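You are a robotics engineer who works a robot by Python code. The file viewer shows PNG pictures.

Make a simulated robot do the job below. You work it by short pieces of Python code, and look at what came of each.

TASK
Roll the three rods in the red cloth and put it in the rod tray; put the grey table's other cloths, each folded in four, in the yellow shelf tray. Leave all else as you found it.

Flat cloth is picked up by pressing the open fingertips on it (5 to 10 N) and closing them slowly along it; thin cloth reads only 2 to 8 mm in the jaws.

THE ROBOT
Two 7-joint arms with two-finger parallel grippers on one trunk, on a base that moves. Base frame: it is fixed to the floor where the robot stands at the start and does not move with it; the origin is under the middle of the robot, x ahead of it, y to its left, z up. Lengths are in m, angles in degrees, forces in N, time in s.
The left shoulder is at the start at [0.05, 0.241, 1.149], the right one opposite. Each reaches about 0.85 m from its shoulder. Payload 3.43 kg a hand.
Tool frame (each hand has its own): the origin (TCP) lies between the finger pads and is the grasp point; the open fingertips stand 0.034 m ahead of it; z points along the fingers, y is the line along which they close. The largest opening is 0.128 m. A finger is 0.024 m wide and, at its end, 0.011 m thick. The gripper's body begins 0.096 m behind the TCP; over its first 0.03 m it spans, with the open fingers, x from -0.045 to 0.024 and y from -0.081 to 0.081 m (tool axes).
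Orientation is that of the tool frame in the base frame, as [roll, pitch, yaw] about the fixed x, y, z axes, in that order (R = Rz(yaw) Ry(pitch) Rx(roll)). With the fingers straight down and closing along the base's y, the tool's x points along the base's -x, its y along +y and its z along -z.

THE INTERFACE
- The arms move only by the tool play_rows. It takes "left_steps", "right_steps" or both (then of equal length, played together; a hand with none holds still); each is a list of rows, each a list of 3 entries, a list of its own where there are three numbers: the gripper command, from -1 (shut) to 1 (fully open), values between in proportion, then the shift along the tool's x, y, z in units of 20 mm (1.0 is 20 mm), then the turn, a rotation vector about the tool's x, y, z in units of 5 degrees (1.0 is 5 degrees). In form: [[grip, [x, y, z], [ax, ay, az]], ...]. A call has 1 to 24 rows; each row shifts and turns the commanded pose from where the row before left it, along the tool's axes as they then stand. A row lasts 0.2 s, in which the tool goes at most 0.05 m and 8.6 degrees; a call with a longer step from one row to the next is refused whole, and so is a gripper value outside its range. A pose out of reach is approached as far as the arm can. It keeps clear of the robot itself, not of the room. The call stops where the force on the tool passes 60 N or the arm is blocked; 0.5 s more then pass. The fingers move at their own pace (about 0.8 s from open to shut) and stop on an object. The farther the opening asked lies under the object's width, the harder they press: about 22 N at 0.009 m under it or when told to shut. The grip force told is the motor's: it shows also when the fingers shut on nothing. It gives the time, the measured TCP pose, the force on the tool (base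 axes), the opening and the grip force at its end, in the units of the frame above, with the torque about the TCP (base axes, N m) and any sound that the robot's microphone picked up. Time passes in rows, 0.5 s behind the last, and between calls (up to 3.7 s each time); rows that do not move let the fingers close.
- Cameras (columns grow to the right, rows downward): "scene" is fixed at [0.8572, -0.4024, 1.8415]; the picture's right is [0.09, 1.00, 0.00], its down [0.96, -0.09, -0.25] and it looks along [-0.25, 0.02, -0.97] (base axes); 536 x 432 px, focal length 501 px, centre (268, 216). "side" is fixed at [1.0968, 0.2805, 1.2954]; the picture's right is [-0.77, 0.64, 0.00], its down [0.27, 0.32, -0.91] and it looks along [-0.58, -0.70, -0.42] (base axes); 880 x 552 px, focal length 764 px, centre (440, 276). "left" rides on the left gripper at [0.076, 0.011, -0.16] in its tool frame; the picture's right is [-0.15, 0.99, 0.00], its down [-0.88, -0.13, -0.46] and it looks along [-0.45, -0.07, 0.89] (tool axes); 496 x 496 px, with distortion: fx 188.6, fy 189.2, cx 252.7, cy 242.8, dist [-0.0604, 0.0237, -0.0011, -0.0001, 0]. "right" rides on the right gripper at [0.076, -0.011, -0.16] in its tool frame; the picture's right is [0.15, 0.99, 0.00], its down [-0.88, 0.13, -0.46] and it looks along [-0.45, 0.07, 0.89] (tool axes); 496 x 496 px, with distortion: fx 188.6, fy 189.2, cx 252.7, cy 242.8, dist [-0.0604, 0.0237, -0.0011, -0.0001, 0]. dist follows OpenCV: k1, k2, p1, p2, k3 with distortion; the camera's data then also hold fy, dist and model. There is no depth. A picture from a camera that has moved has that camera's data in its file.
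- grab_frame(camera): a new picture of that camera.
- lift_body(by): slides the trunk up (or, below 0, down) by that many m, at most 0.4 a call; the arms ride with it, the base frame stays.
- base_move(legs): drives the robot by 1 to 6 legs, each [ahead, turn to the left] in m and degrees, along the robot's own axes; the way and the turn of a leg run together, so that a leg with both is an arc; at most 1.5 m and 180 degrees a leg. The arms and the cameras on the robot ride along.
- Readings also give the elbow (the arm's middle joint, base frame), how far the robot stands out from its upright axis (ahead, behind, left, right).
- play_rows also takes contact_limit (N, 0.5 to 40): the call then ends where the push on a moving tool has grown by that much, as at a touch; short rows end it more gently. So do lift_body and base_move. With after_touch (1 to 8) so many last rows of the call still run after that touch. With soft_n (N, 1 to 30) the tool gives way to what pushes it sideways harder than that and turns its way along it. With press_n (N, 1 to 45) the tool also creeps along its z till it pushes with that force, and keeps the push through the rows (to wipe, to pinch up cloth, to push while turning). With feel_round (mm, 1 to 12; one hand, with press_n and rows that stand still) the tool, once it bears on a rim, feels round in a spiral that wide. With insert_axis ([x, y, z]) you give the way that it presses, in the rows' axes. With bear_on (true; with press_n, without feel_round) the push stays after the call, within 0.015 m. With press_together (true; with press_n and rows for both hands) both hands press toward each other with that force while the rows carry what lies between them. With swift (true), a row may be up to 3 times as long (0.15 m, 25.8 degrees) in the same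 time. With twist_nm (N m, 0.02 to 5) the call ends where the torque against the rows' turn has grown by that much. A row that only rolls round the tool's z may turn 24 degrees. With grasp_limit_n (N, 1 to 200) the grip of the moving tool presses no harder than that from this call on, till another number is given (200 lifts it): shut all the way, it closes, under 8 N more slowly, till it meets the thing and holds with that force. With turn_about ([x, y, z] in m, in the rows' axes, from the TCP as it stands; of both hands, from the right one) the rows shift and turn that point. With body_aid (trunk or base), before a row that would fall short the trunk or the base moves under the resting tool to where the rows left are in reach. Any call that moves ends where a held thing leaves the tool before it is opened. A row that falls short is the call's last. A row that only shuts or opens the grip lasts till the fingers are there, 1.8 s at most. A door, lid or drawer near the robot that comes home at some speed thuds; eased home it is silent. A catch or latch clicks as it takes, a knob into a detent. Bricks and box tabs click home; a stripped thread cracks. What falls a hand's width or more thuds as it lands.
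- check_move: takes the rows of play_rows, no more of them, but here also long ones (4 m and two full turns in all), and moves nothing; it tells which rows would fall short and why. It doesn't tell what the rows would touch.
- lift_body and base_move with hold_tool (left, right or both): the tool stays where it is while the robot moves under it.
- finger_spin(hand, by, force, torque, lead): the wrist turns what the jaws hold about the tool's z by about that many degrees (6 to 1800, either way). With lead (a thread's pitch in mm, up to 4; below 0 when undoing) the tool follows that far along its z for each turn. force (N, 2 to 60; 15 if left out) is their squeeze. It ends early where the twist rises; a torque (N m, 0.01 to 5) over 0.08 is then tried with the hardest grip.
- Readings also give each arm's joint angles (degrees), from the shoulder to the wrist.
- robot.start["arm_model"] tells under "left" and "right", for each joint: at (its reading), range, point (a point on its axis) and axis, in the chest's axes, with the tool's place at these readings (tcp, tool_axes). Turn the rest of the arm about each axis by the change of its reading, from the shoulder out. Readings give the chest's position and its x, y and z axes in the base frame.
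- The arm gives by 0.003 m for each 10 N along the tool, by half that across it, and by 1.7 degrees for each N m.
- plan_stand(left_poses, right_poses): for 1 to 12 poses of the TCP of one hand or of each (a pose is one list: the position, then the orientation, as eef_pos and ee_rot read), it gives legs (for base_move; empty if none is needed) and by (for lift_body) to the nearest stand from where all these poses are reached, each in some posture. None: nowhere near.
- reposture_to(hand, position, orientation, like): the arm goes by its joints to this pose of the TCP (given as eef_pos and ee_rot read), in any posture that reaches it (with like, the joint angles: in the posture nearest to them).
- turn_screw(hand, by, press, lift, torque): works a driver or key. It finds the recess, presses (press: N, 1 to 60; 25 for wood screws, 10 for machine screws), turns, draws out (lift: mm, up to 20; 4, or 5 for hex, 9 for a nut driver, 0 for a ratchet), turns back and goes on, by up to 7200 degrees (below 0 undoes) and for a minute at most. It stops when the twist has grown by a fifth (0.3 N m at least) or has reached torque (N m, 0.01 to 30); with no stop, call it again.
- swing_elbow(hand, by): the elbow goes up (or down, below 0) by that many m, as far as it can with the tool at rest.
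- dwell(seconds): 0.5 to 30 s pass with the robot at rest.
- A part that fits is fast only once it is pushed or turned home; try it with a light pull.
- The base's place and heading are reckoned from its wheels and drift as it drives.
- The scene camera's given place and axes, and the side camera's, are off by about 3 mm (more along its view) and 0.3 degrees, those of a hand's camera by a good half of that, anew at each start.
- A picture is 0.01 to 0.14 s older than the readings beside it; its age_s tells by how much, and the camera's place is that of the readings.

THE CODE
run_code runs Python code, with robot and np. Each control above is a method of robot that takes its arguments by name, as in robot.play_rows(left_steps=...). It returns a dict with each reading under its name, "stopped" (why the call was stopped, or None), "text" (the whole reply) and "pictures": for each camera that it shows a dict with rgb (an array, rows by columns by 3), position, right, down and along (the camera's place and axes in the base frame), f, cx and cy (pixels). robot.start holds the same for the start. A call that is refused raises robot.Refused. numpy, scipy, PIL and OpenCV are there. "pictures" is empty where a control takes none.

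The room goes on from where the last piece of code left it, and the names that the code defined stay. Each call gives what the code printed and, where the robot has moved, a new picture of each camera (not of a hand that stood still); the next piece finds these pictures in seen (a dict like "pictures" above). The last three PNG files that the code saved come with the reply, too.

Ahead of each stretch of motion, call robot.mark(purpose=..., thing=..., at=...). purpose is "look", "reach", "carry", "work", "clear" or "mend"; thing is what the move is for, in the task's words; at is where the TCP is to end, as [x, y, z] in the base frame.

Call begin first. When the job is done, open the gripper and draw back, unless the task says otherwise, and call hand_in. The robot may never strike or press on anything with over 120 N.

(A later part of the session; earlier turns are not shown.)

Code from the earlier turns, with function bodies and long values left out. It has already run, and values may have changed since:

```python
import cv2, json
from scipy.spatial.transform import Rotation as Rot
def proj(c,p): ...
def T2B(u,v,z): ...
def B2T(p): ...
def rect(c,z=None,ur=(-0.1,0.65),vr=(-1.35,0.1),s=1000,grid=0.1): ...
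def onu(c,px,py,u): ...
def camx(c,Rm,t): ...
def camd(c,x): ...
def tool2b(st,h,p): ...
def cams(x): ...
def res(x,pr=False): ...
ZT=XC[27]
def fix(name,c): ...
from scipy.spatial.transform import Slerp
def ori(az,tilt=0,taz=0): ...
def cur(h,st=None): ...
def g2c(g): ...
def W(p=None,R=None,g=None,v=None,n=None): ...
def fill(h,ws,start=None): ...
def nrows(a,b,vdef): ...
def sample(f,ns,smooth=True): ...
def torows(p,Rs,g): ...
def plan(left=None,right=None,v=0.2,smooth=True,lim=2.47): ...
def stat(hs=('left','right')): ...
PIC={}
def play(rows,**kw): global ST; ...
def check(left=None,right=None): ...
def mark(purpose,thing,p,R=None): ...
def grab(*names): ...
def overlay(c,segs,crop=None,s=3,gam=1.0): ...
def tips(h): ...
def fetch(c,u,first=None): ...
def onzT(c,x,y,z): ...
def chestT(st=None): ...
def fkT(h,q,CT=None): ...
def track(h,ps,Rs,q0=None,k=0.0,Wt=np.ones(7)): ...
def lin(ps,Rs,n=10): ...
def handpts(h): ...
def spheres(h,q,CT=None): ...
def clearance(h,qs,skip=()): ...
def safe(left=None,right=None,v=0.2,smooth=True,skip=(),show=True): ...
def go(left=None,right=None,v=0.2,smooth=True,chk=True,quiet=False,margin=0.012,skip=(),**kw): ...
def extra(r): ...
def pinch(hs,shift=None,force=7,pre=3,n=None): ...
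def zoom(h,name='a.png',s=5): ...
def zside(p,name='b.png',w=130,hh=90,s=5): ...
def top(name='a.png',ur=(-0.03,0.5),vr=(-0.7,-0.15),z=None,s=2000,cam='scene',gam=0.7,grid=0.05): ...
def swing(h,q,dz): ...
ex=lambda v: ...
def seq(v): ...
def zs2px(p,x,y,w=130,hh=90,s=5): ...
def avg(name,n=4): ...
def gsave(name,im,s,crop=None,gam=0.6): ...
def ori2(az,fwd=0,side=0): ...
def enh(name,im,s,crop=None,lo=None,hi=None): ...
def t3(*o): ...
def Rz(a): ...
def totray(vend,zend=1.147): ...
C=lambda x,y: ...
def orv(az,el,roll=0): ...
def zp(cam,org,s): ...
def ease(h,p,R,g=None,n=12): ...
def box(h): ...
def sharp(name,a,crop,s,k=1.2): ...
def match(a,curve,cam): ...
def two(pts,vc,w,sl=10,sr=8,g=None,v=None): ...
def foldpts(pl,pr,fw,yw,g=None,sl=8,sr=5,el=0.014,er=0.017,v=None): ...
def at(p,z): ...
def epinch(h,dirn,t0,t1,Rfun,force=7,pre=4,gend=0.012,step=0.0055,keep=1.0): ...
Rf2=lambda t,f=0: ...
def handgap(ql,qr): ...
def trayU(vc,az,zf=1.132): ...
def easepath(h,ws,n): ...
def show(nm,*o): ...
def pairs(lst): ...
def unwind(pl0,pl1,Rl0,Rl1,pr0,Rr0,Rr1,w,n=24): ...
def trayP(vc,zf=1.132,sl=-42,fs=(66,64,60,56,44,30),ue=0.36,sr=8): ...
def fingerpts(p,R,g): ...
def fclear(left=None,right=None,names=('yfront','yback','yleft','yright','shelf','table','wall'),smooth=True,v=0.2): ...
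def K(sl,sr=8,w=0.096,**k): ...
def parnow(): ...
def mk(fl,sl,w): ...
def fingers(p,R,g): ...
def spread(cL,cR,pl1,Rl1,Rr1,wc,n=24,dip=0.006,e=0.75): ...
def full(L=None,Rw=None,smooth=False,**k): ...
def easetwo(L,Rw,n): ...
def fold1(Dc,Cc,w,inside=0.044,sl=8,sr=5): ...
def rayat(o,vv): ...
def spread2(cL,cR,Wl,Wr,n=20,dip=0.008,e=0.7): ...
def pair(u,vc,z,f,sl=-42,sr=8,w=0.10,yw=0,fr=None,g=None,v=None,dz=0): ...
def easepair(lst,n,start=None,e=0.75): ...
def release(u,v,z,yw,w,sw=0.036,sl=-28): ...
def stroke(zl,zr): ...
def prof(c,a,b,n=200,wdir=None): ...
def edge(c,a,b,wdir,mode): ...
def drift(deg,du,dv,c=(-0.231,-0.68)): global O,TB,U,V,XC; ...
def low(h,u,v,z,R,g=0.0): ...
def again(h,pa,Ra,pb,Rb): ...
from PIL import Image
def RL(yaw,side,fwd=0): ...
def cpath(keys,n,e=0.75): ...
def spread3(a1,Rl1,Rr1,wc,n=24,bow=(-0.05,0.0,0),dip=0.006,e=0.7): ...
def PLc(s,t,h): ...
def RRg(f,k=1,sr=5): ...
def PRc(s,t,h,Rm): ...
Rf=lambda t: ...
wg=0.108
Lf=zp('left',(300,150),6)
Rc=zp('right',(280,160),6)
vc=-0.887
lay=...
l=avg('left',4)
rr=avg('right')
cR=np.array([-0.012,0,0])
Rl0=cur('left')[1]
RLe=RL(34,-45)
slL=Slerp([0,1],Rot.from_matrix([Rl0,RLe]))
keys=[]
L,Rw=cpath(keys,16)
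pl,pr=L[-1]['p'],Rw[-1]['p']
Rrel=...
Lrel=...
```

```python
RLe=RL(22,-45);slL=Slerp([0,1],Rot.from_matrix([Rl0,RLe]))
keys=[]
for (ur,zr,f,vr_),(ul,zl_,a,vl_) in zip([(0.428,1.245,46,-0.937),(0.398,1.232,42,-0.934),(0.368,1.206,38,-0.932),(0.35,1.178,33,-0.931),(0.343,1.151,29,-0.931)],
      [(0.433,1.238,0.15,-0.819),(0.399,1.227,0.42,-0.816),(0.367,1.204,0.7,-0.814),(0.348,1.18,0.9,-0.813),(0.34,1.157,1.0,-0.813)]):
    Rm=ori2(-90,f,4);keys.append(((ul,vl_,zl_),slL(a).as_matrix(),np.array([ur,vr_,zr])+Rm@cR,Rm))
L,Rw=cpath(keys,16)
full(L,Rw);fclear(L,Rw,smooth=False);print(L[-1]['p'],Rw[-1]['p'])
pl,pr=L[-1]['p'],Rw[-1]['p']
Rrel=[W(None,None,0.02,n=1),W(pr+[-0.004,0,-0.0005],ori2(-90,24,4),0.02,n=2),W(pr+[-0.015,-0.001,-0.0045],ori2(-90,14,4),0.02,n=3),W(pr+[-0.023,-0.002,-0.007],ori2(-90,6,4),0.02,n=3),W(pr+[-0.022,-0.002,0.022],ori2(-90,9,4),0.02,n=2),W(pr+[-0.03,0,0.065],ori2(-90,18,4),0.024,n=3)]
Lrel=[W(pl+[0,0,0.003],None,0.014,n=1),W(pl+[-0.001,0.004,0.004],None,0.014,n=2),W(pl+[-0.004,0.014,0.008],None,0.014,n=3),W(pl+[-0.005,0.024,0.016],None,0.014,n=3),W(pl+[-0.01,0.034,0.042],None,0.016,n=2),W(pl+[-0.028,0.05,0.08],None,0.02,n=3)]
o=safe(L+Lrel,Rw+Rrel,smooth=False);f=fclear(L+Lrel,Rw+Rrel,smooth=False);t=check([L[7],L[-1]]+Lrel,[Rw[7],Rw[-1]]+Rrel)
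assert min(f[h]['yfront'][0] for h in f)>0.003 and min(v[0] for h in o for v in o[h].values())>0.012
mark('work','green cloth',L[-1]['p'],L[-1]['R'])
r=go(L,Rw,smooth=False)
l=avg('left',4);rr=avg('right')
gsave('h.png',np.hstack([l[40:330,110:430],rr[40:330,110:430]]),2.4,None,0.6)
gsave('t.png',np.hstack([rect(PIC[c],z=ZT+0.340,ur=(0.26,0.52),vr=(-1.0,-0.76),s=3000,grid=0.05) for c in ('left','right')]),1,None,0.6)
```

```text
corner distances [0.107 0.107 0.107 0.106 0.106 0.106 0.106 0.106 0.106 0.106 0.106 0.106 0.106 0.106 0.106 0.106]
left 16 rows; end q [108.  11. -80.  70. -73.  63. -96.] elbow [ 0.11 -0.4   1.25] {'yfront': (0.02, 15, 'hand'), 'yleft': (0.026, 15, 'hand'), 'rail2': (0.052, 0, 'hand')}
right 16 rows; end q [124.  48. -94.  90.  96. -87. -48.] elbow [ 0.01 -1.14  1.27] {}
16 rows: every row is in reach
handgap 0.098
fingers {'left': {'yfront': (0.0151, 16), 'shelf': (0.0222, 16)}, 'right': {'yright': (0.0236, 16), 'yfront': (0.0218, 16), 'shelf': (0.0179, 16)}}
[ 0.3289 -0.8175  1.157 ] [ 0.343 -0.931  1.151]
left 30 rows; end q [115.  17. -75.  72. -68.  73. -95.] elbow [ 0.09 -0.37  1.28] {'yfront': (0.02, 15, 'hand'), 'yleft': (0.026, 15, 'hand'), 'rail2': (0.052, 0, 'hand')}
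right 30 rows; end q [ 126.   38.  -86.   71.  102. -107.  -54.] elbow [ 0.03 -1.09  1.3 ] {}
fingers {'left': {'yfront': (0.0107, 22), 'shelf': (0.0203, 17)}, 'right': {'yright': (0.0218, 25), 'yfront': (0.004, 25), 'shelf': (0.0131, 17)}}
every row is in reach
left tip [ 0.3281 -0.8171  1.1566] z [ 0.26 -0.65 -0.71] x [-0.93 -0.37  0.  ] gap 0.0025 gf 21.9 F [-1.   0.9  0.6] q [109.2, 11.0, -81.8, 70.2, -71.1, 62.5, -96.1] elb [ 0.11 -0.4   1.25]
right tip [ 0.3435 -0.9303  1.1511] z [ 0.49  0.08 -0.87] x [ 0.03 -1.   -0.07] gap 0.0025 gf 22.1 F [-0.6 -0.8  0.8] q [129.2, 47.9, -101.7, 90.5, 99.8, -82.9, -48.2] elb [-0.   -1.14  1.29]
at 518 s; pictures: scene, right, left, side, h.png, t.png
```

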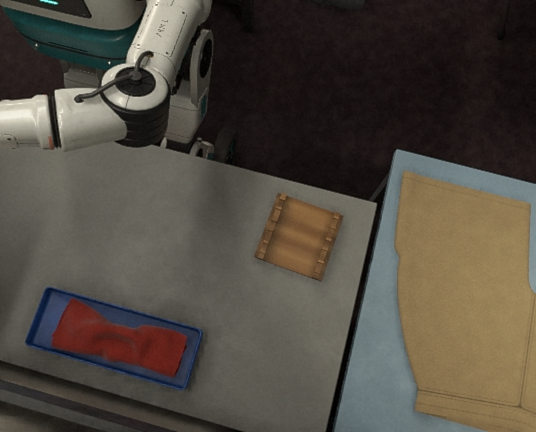

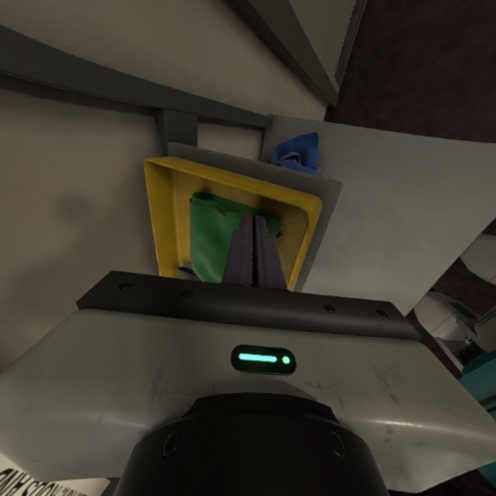

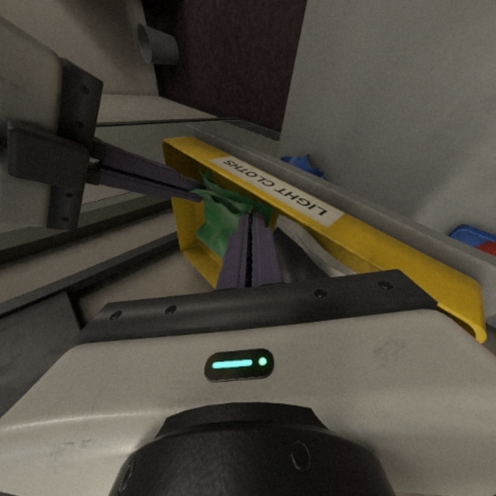

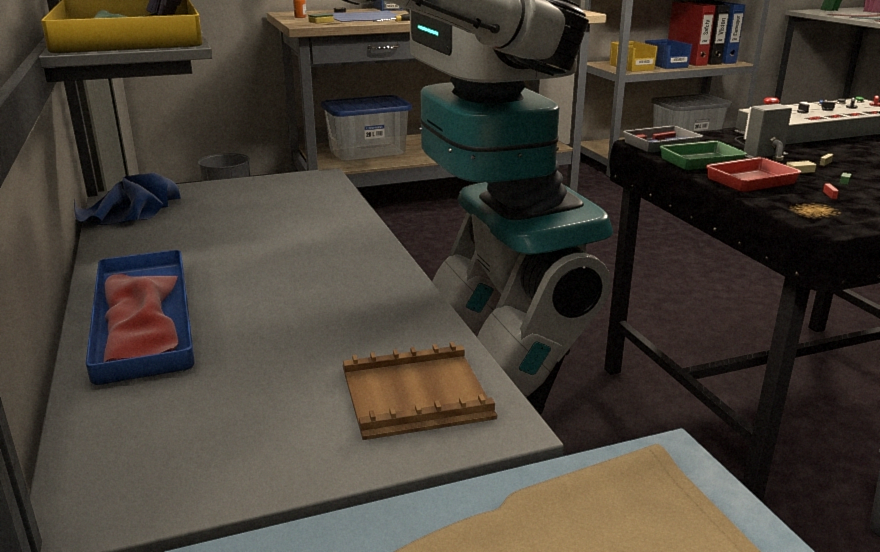

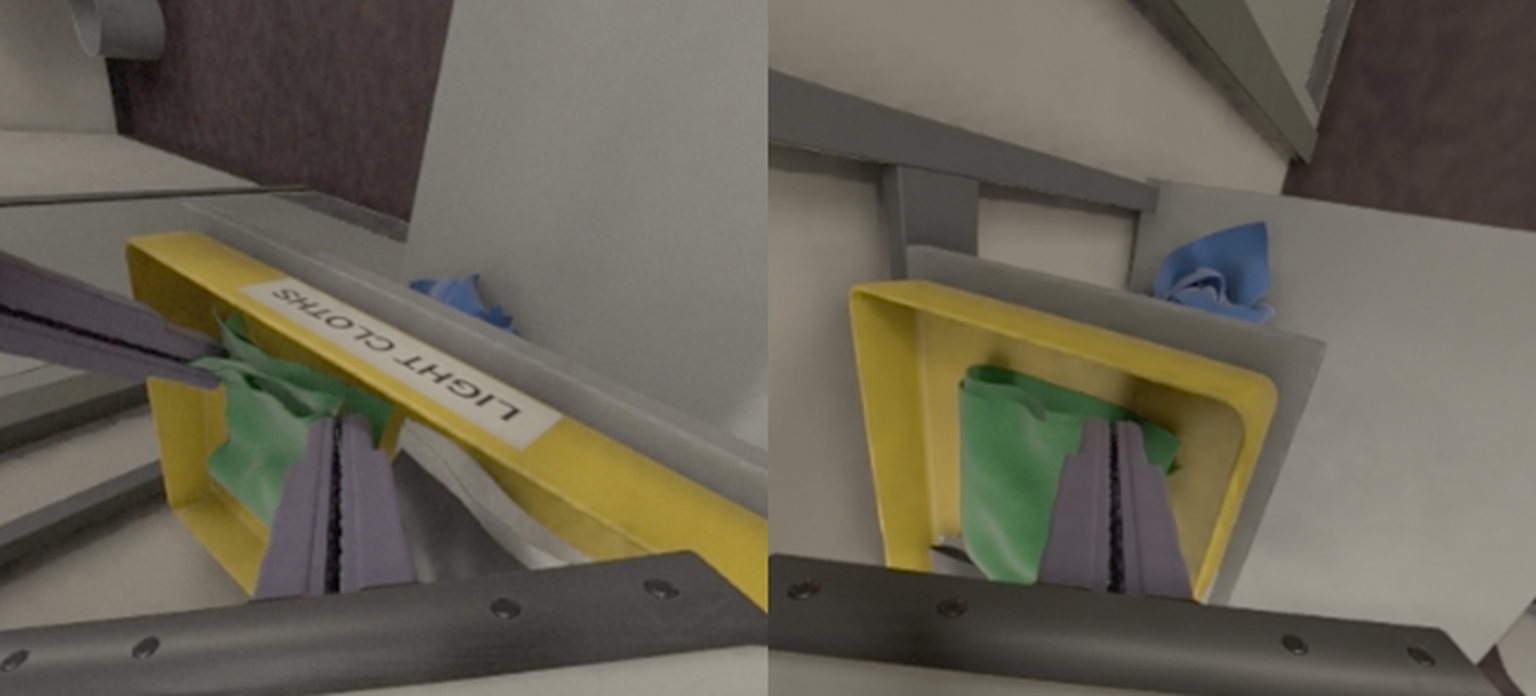

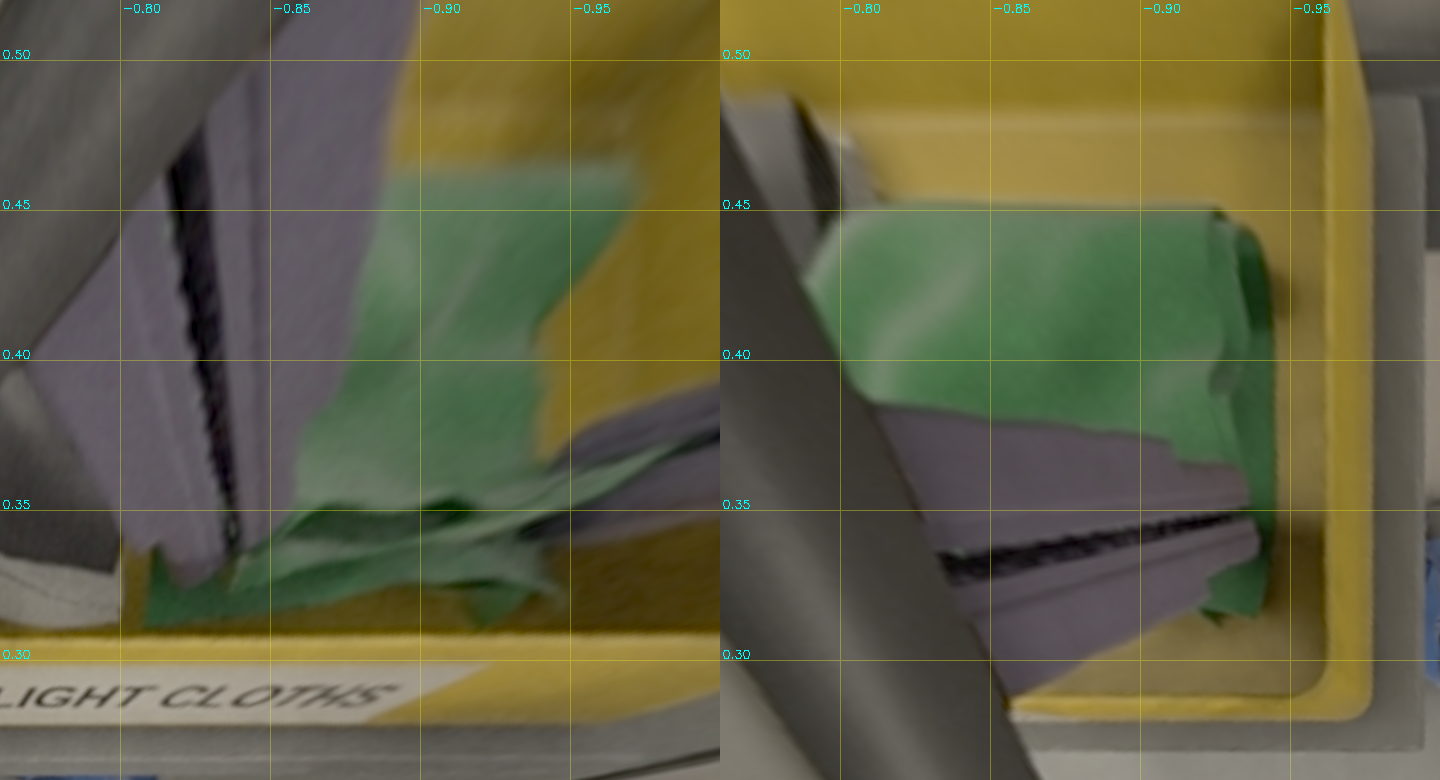

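```python
mark('clear','green cloth',Lrel[-1]['p'],RLe)
r=go(Lrel,Rrel)
l=avg('left',6);rr=avg('right',6)
gsave('h.png',np.hstack([l[40:330,110:430],rr[40:330,110:430]]),2.4,None,0.6)
gsave('t.png',np.hstack([rect(PIC[c],z=ZT+0.342,ur=(0.26,0.52),vr=(-1.0,-0.76),s=3000,grid=0.05) for c in ('left','right')]),1,None,0.6)
```

```text
left tip [ 0.3016 -0.7671  1.2374] z [ 0.26 -0.65 -0.71] x [-0.93 -0.37 -0.  ] gap 0.0196 gf 0.0 F [-1.1  0.6  3.4] q [116.1, 16.7, -76.6, 71.1, -66.3, 72.0, -95.9] elb [ 0.09 -0.37  1.29]
right tip [ 0.3126 -0.9314  1.2163] z [ 0.31  0.06 -0.95] x [ 0.03 -1.   -0.06] gap 0.0235 gf 0.0 F [-0.5 -0.9 -0.5] q [134.2, 37.6, -100.5, 70.6, 110.7, -100.2, -56.5] elb [ 0.01 -1.09  1.33]
at 521 s; pictures: scene, right, left, side, h.png, t.png
```

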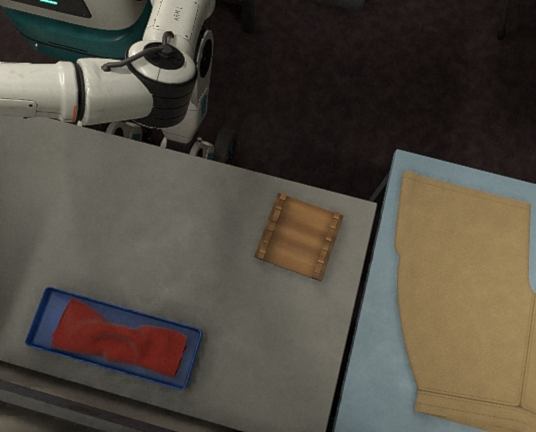

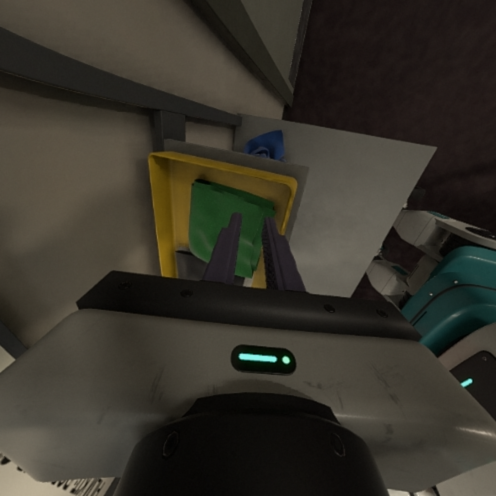

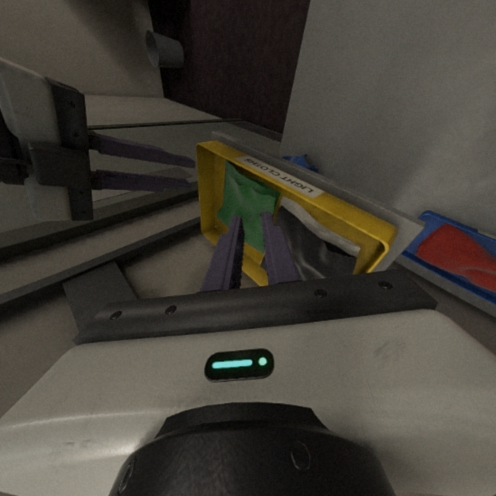

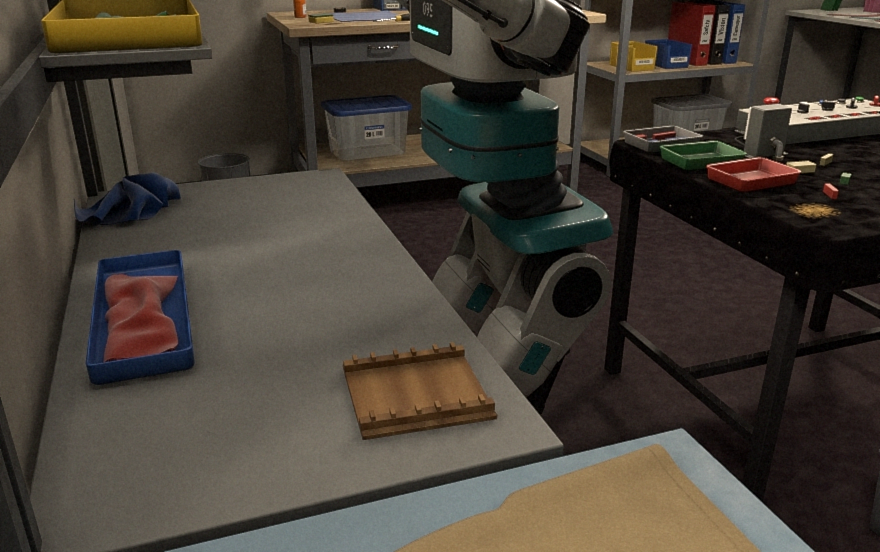

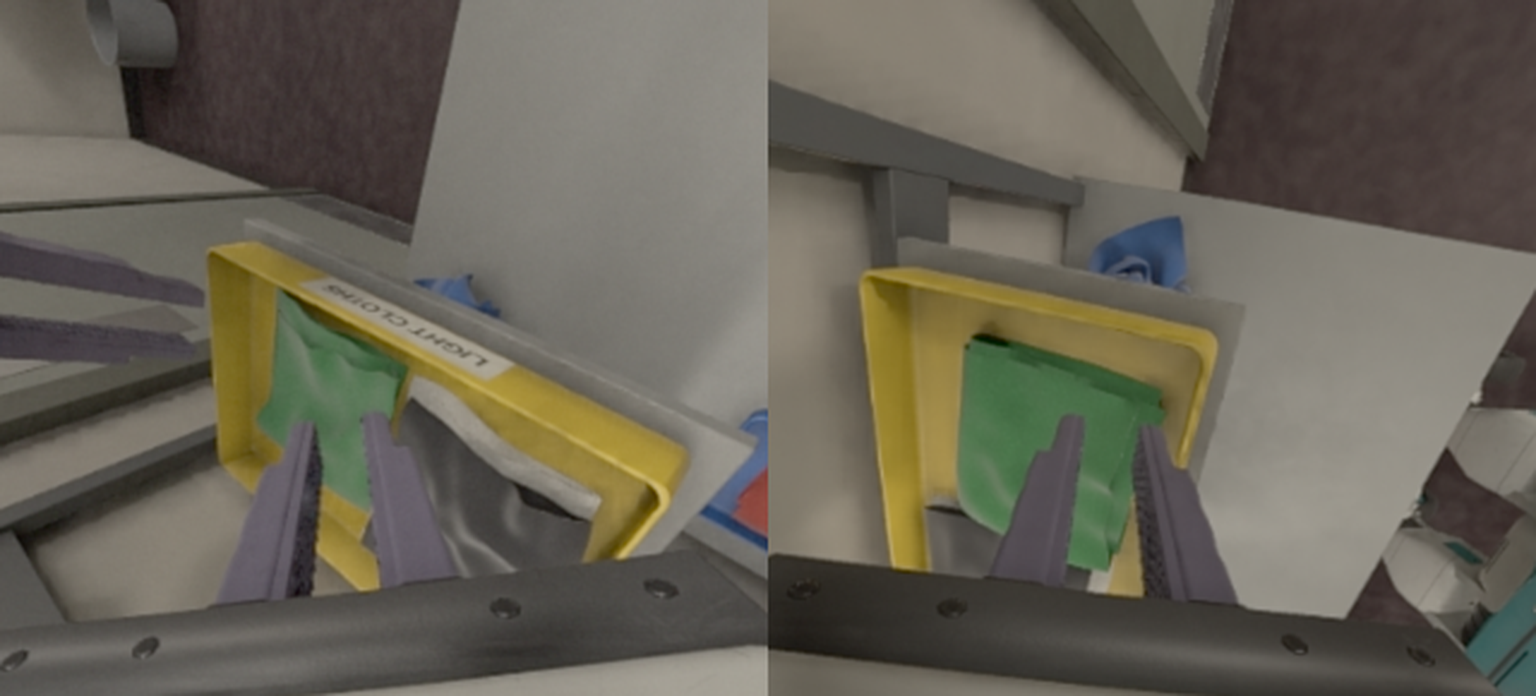

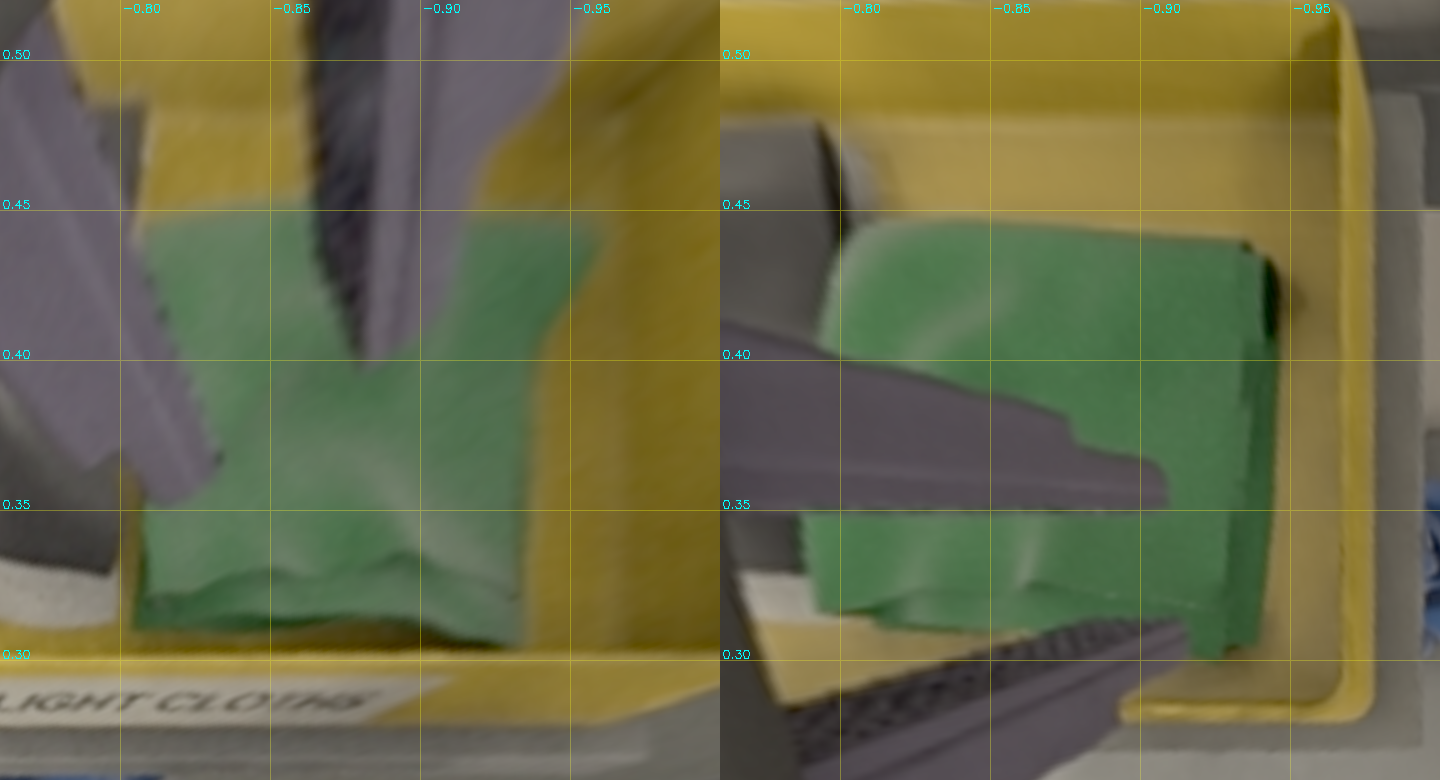

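```python
a=avg('side',14)
gsave('s.png',a,11,(65,165,190,235),0.5)
rr=avg('right',8);l=avg('left',8)
gsave('r.png',rr,16,(235,120,295,170),0.6)
gsave('l.png',l,18,(275,145,325,180),0.6)
OLD={k:dict(PIC[k]) for k in PIC}
```

```text
at 521 s; pictures: s.png, r.png, l.png
```

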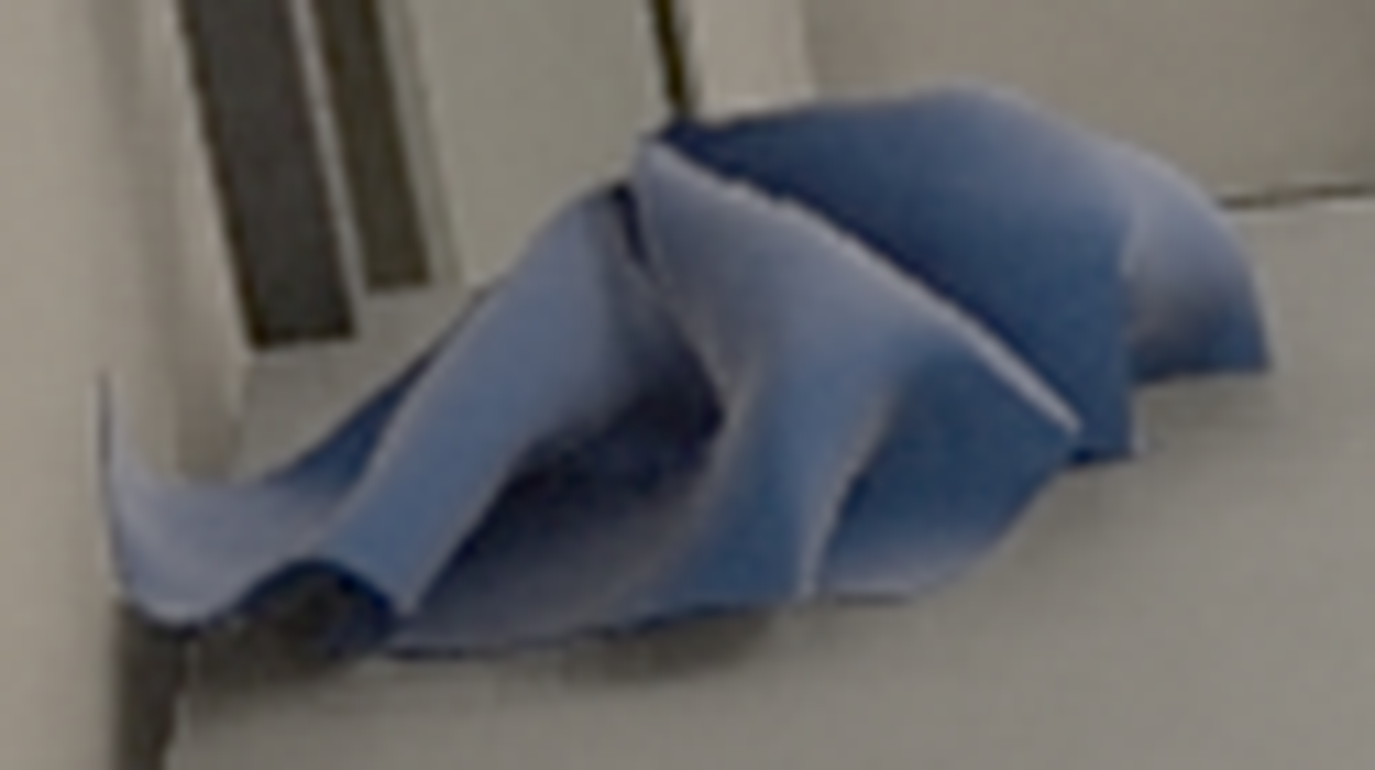

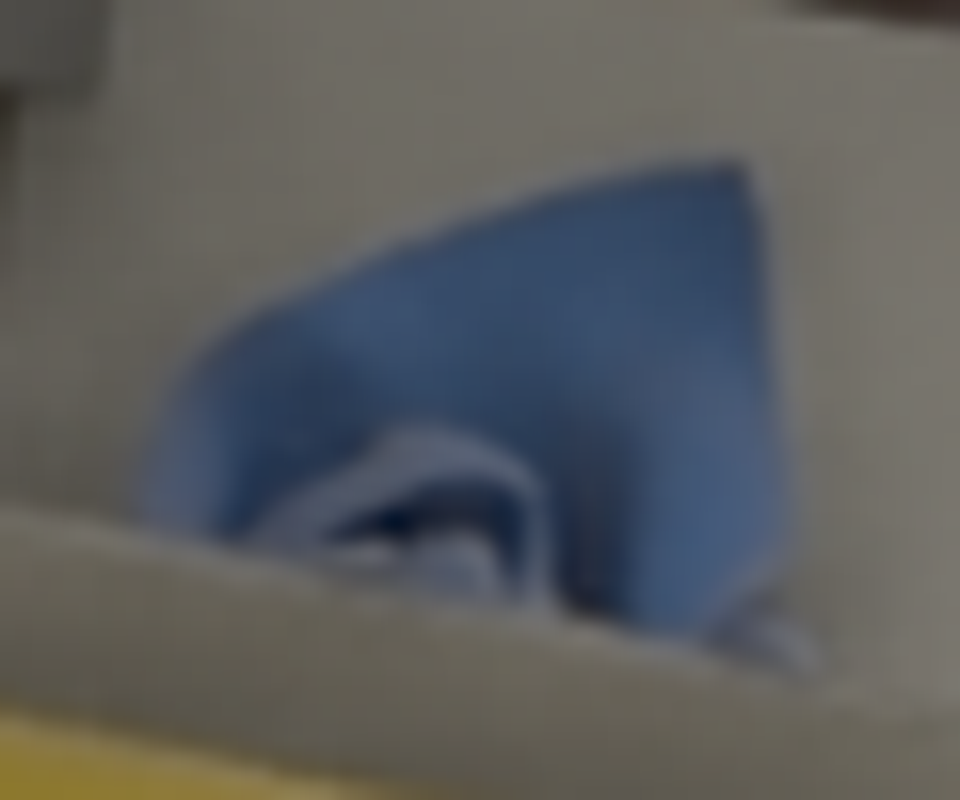

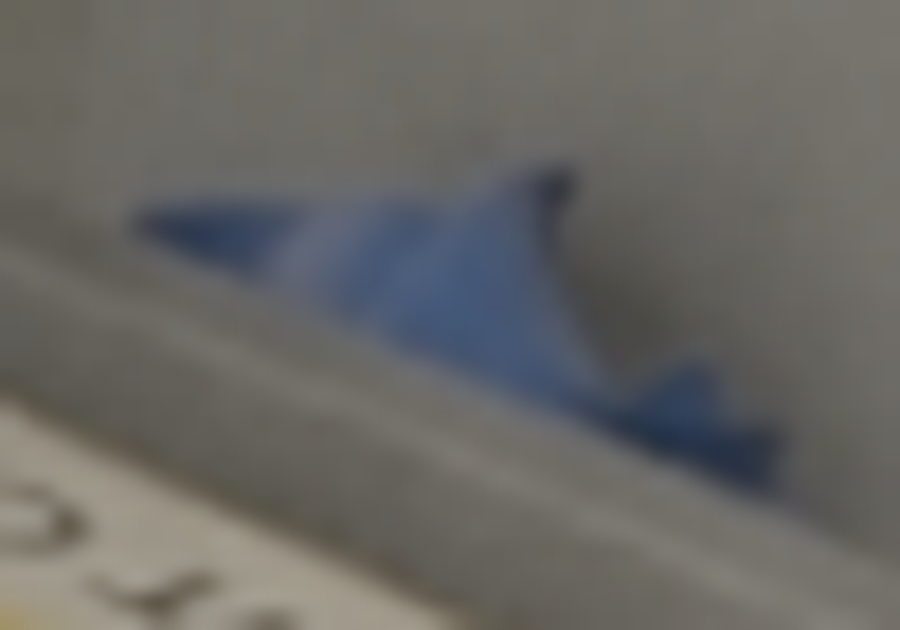

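```python
Sd=zp('side',(65,165),11);Rc=zp('right',(235,120),16);Lf=zp('left',(275,145),18)
print('front right',t3(Sd(1272,368),Rc(748,158)),t3(Sd(1272,368),Lf(128,220)))
print('front',t3(Sd(1135,455),Lf(572,170)),t3(Sd(1135,455),Rc(820,665)))
print('apex',t3(Sd(1082,428),Lf(778,440)),t3(Sd(1082,428),Lf(705,365)))
print('wall corner on u=0.519',B2T(onu(PIC['side'],*Sd(103,370)[1:],0.519)) if True else 0)
for q in [(1272,368),(1135,455),(910,598),(810,595),(400,655),(180,630)]: print(q,onzT(PIC['side'],*Sd(*q)[1:],ZT+0.002))
```

```text
front right (array([ 0.3661, -1.0391,  0.775 ]), np.float64(0.0184)) (array([ 0.3682, -1.0493,  0.778 ]), np.float64(0.0222))
front (array([ 0.3638, -0.9711,  0.7758]), np.float64(0.0102)) (array([ 0.3621, -0.9598,  0.7816]), np.float64(0.0112))
apex (array([ 0.3759, -0.9019,  0.8067]), np.float64(0.0042)) (array([ 0.3743, -0.923 ,  0.7989]), np.float64(0.0065))
wall corner on u=0.519 [ 0.1986 -0.6345  0.864 ]
(1272, 368) [ 0.3476 -0.9544  0.7985]
(1135, 455) [ 0.3721 -0.9136  0.7985]
(910, 598) [ 0.4096 -0.8513  0.7985]
(810, 595) [ 0.4254 -0.8584  0.7985]
(400, 655) [ 0.489  -0.8512  0.7985]
(180, 630) [ 0.5241 -0.8759  0.7985]
at 521 s; pictures: none, as the robot has not moved
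```

```python
RLv=ori2(-90,42,-25);RRv=ori2(-90,27,14)
L=easepath('left',[W((0.235,-0.752,1.235),ori2(-90,24,-42),0.03),W((0.185,-0.745,1.12),ori2(-90,24,-36),0.035),W((0.195,-0.755,1.0),ori2(-90,32,-30),0.04),W((0.245,-0.785,0.91),RLv,0.04)],20)
Rw=easepath('right',[W((0.245,-0.945,1.22),ori2(-90,18,6),0.03),W((0.195,-0.965,1.12),ori2(-90,18,10),0.035),W((0.195,-0.985,1.0),ori2(-90,21,13),0.04),W((0.23,-0.995,0.92),RRv,0.04)],20)
full(L,Rw);f=fclear(L,Rw,smooth=False)
```

```text
left 23 rows; end q [ 103.   11. -113.  116. -141.   58.   29.] elbow [ 0.12 -0.4   1.21] {'shelf': (0.059, 15, 'hand')}
right 23 rows; end q [ 103.   86. -103.  124.   86.  -60.  -54.] elbow [-0.14 -1.23  1.16] {'shelf': (0.039, 18, 'hand'), 'bracket2': (0.057, 22, 'hand'), 'yfront': (0.057, 15, 'hand'), 'yright': (0.057, 15, 'hand')}
23 rows: every row is in reach
handgap 0.148
fingers {'left': {}, 'right': {}}
at 521 s; pictures: scene, side
```

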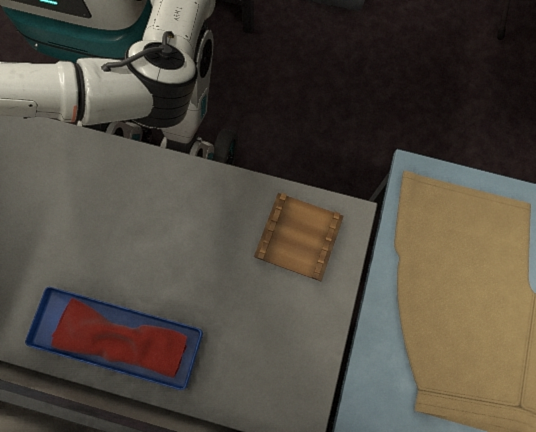

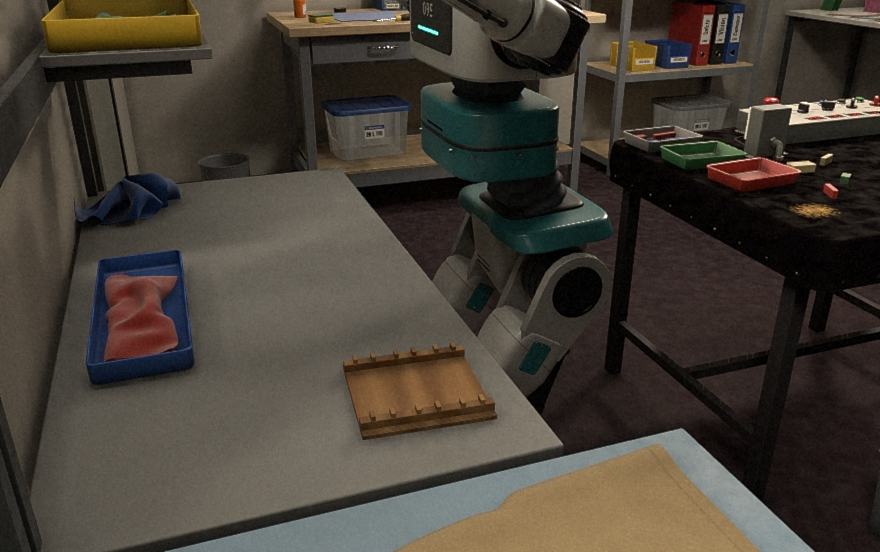

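```python
L=easepath('left',[W((0.235,-0.752,1.235),ori2(-90,24,-42),0.03),W((0.185,-0.745,1.12),ori2(-90,24,-36),0.035),W((0.195,-0.755,1.0),ori2(-90,32,-30),0.04),W((0.245,-0.785,0.91),RLv,0.04)],19)
Rw=easepath('right',[W((0.245,-0.945,1.22),ori2(-90,18,6),0.03),W((0.195,-0.965,1.12),ori2(-90,18,10),0.035),W((0.195,-0.985,1.0),ori2(-90,21,13),0.04),W((0.23,-0.995,0.92),RRv,0.04)],19)
mark('reach','blue cloth',L[-1]['p'],RLv)
r=go(L,Rw,smooth=False,swift=True)
l=avg('left',10);rr=avg('right',10)
gsave('h.png',np.hstack([l,rr]),1.6,None,0.6)
```

```text
left tip [ 0.2442 -0.7851  0.9098] z [ 0.61 -0.42 -0.67] x [-0.28 -0.91  0.31] gap 0.0386 gf 0.1 F [-1.8 -0.6  0.4] q [104.7, 9.5, -114.5, 116.3, -140.6, 56.9, 31.6] elb [ 0.12 -0.4   1.22]
right tip [ 0.23   -0.9938  0.9193] z [ 0.44  0.24 -0.87] x [ 0.11 -0.97 -0.22] gap 0.0395 gf 0.0 F [-0.8 -0.1 -0.6] q [113.0, 85.8, -113.5, 123.8, 85.7, -59.0, -53.9] elb [-0.14 -1.23  1.16]
at 525 s; pictures: scene, right, left, side, h.png
```

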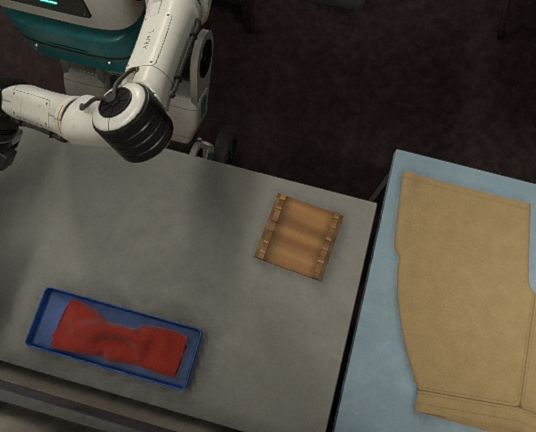

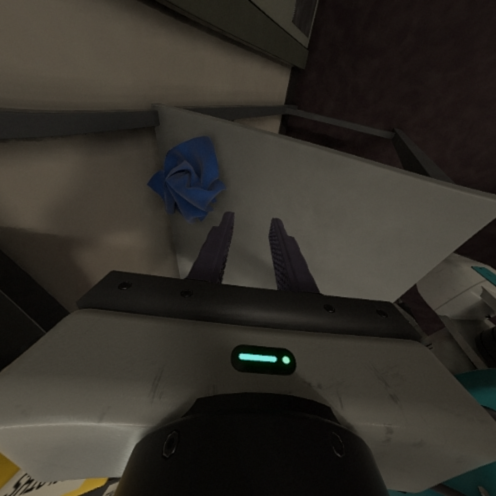

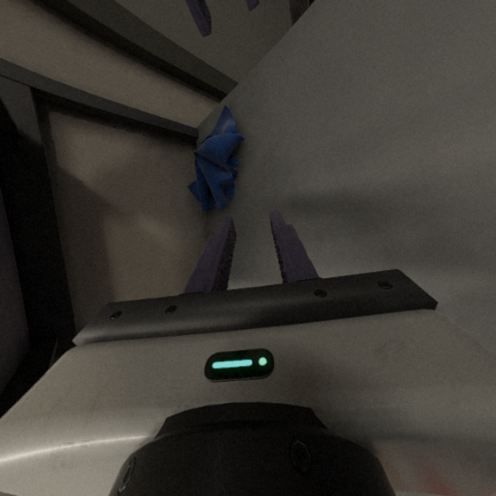

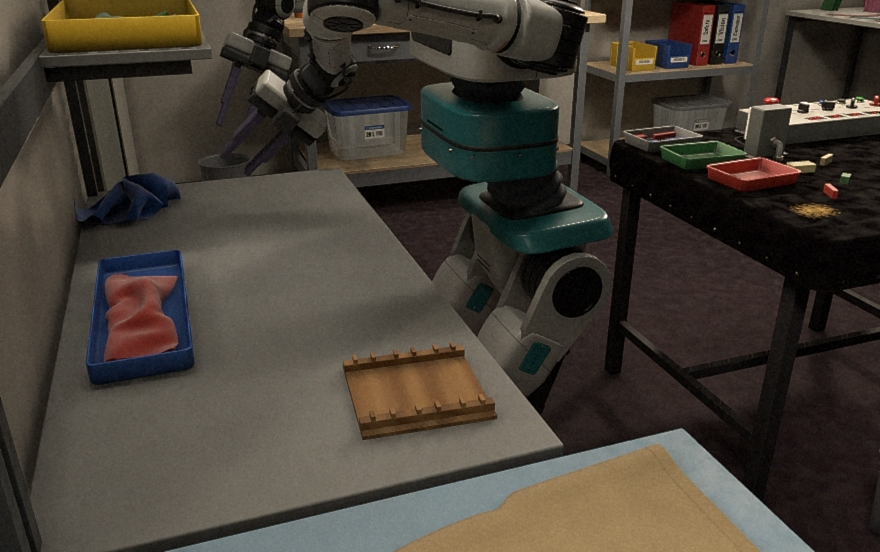

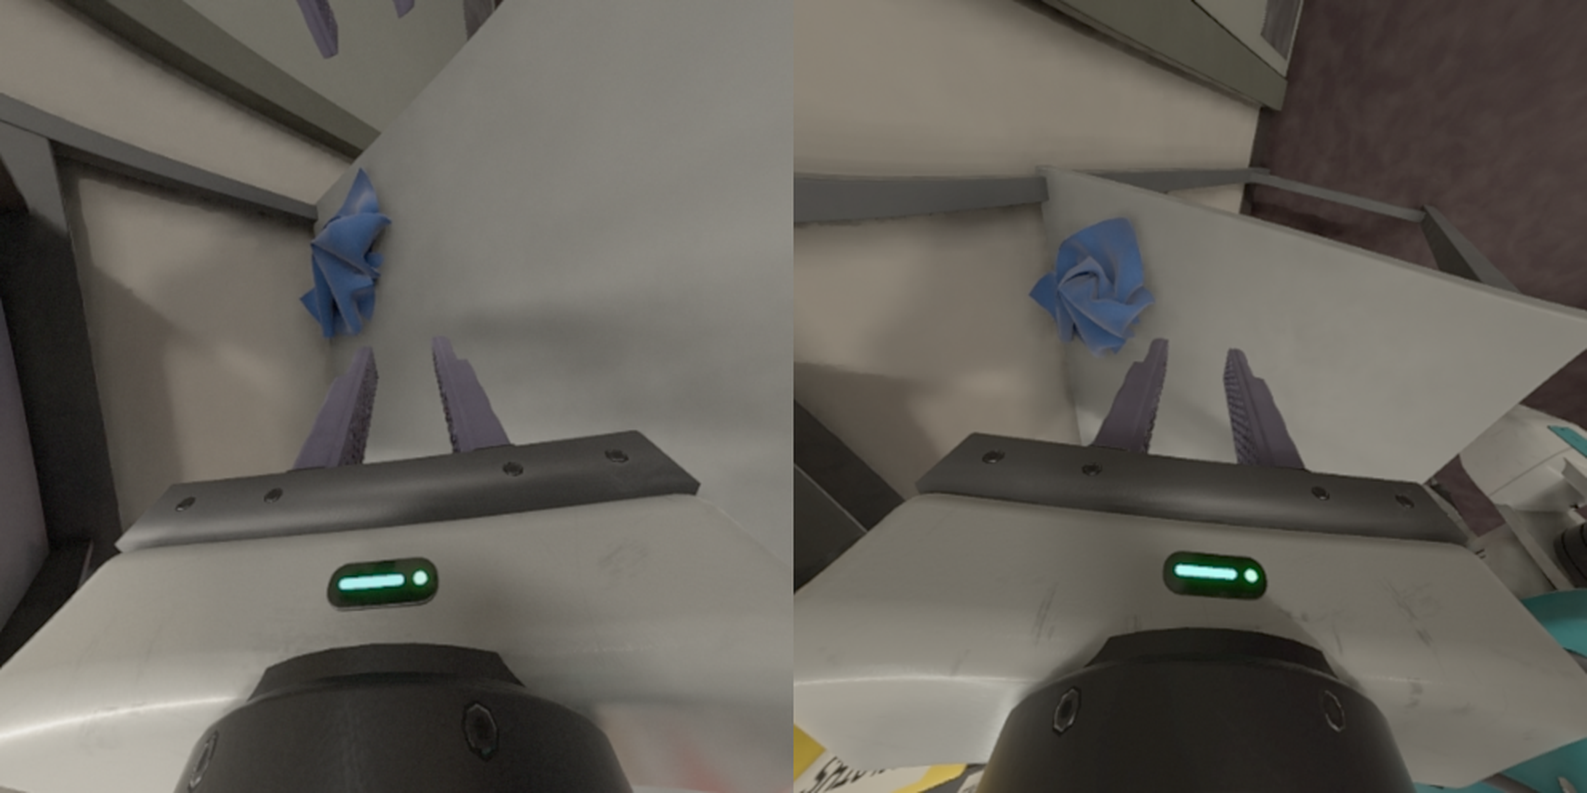

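```python
def virt(cam,ctr,half=0.125,N=1000,asp=0.8):
    "upright pinhole view from a camera toward ctr (table frame); returns image and a pixel converter"
    c=PIC[cam];o=np.array(c['position']);a=T2B(*ctr)-o;D=np.linalg.norm(a);a/=D;rt=np.cross(a,[0,0,1]);rt/=np.linalg.norm(rt);dn=np.cross(a,rt);M=int(N*asp);s=2*half/N
    xx,yy=np.meshgrid((np.arange(N)-N/2)*s,(np.arange(M)-M/2)*s);P=o+a*D+xx.reshape(-1,1)*rt+yy.reshape(-1,1)*dn
    q=(proj(c,P).reshape(M,N,2)-0.5).astype(np.float32);im=cv2.remap(np.asarray(c['rgb'],np.float32),q[...,0],q[...,1],cv2.INTER_CUBIC)
    def conv(x,y): u_,v_=proj(c,(o+a*D+(x-N/2)*s*rt+(y-M/2)*s*dn)[None])[0];return (cam,u_,v_)
    def back(p): d=T2B(*p)-o;d=d*D/(d@a);return np.array([N/2+d@rt/s,M/2+d@dn/s])
    conv.back=back
    return im,conv
def vsave(name,im,k=0.8,sg=9):
    x=im.astype(float);lo,hi=np.percentile(x,[0.3,99.7]);x=np.clip((x-lo)/(hi-lo),0,1)**0.75*255;x=np.clip(x+k*(x-cv2.GaussianBlur(x,(0,0),sg)),0,255);Image.fromarray(x.astype(np.uint8)).save(name)
l=avg('left',24);rr=avg('right',24);a=avg('side',16)
ctr=(0.43,-0.93,0.82)
iL,VL=virt('left',ctr);iR,VR=virt('right',ctr);iS,VS=virt('side',ctr)
vsave('vl.png',iL);vsave('vr.png',iR);vsave('vs.png',iS)
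for c in ('left','right'): print(c,B2T(PIC[c]['position']))
```

```text
left [ 0.0992 -0.7721  1.0532]
right [ 0.1628 -1.1152  1.0742]
at 525 s; pictures: vl.png, vr.png, vs.png
```

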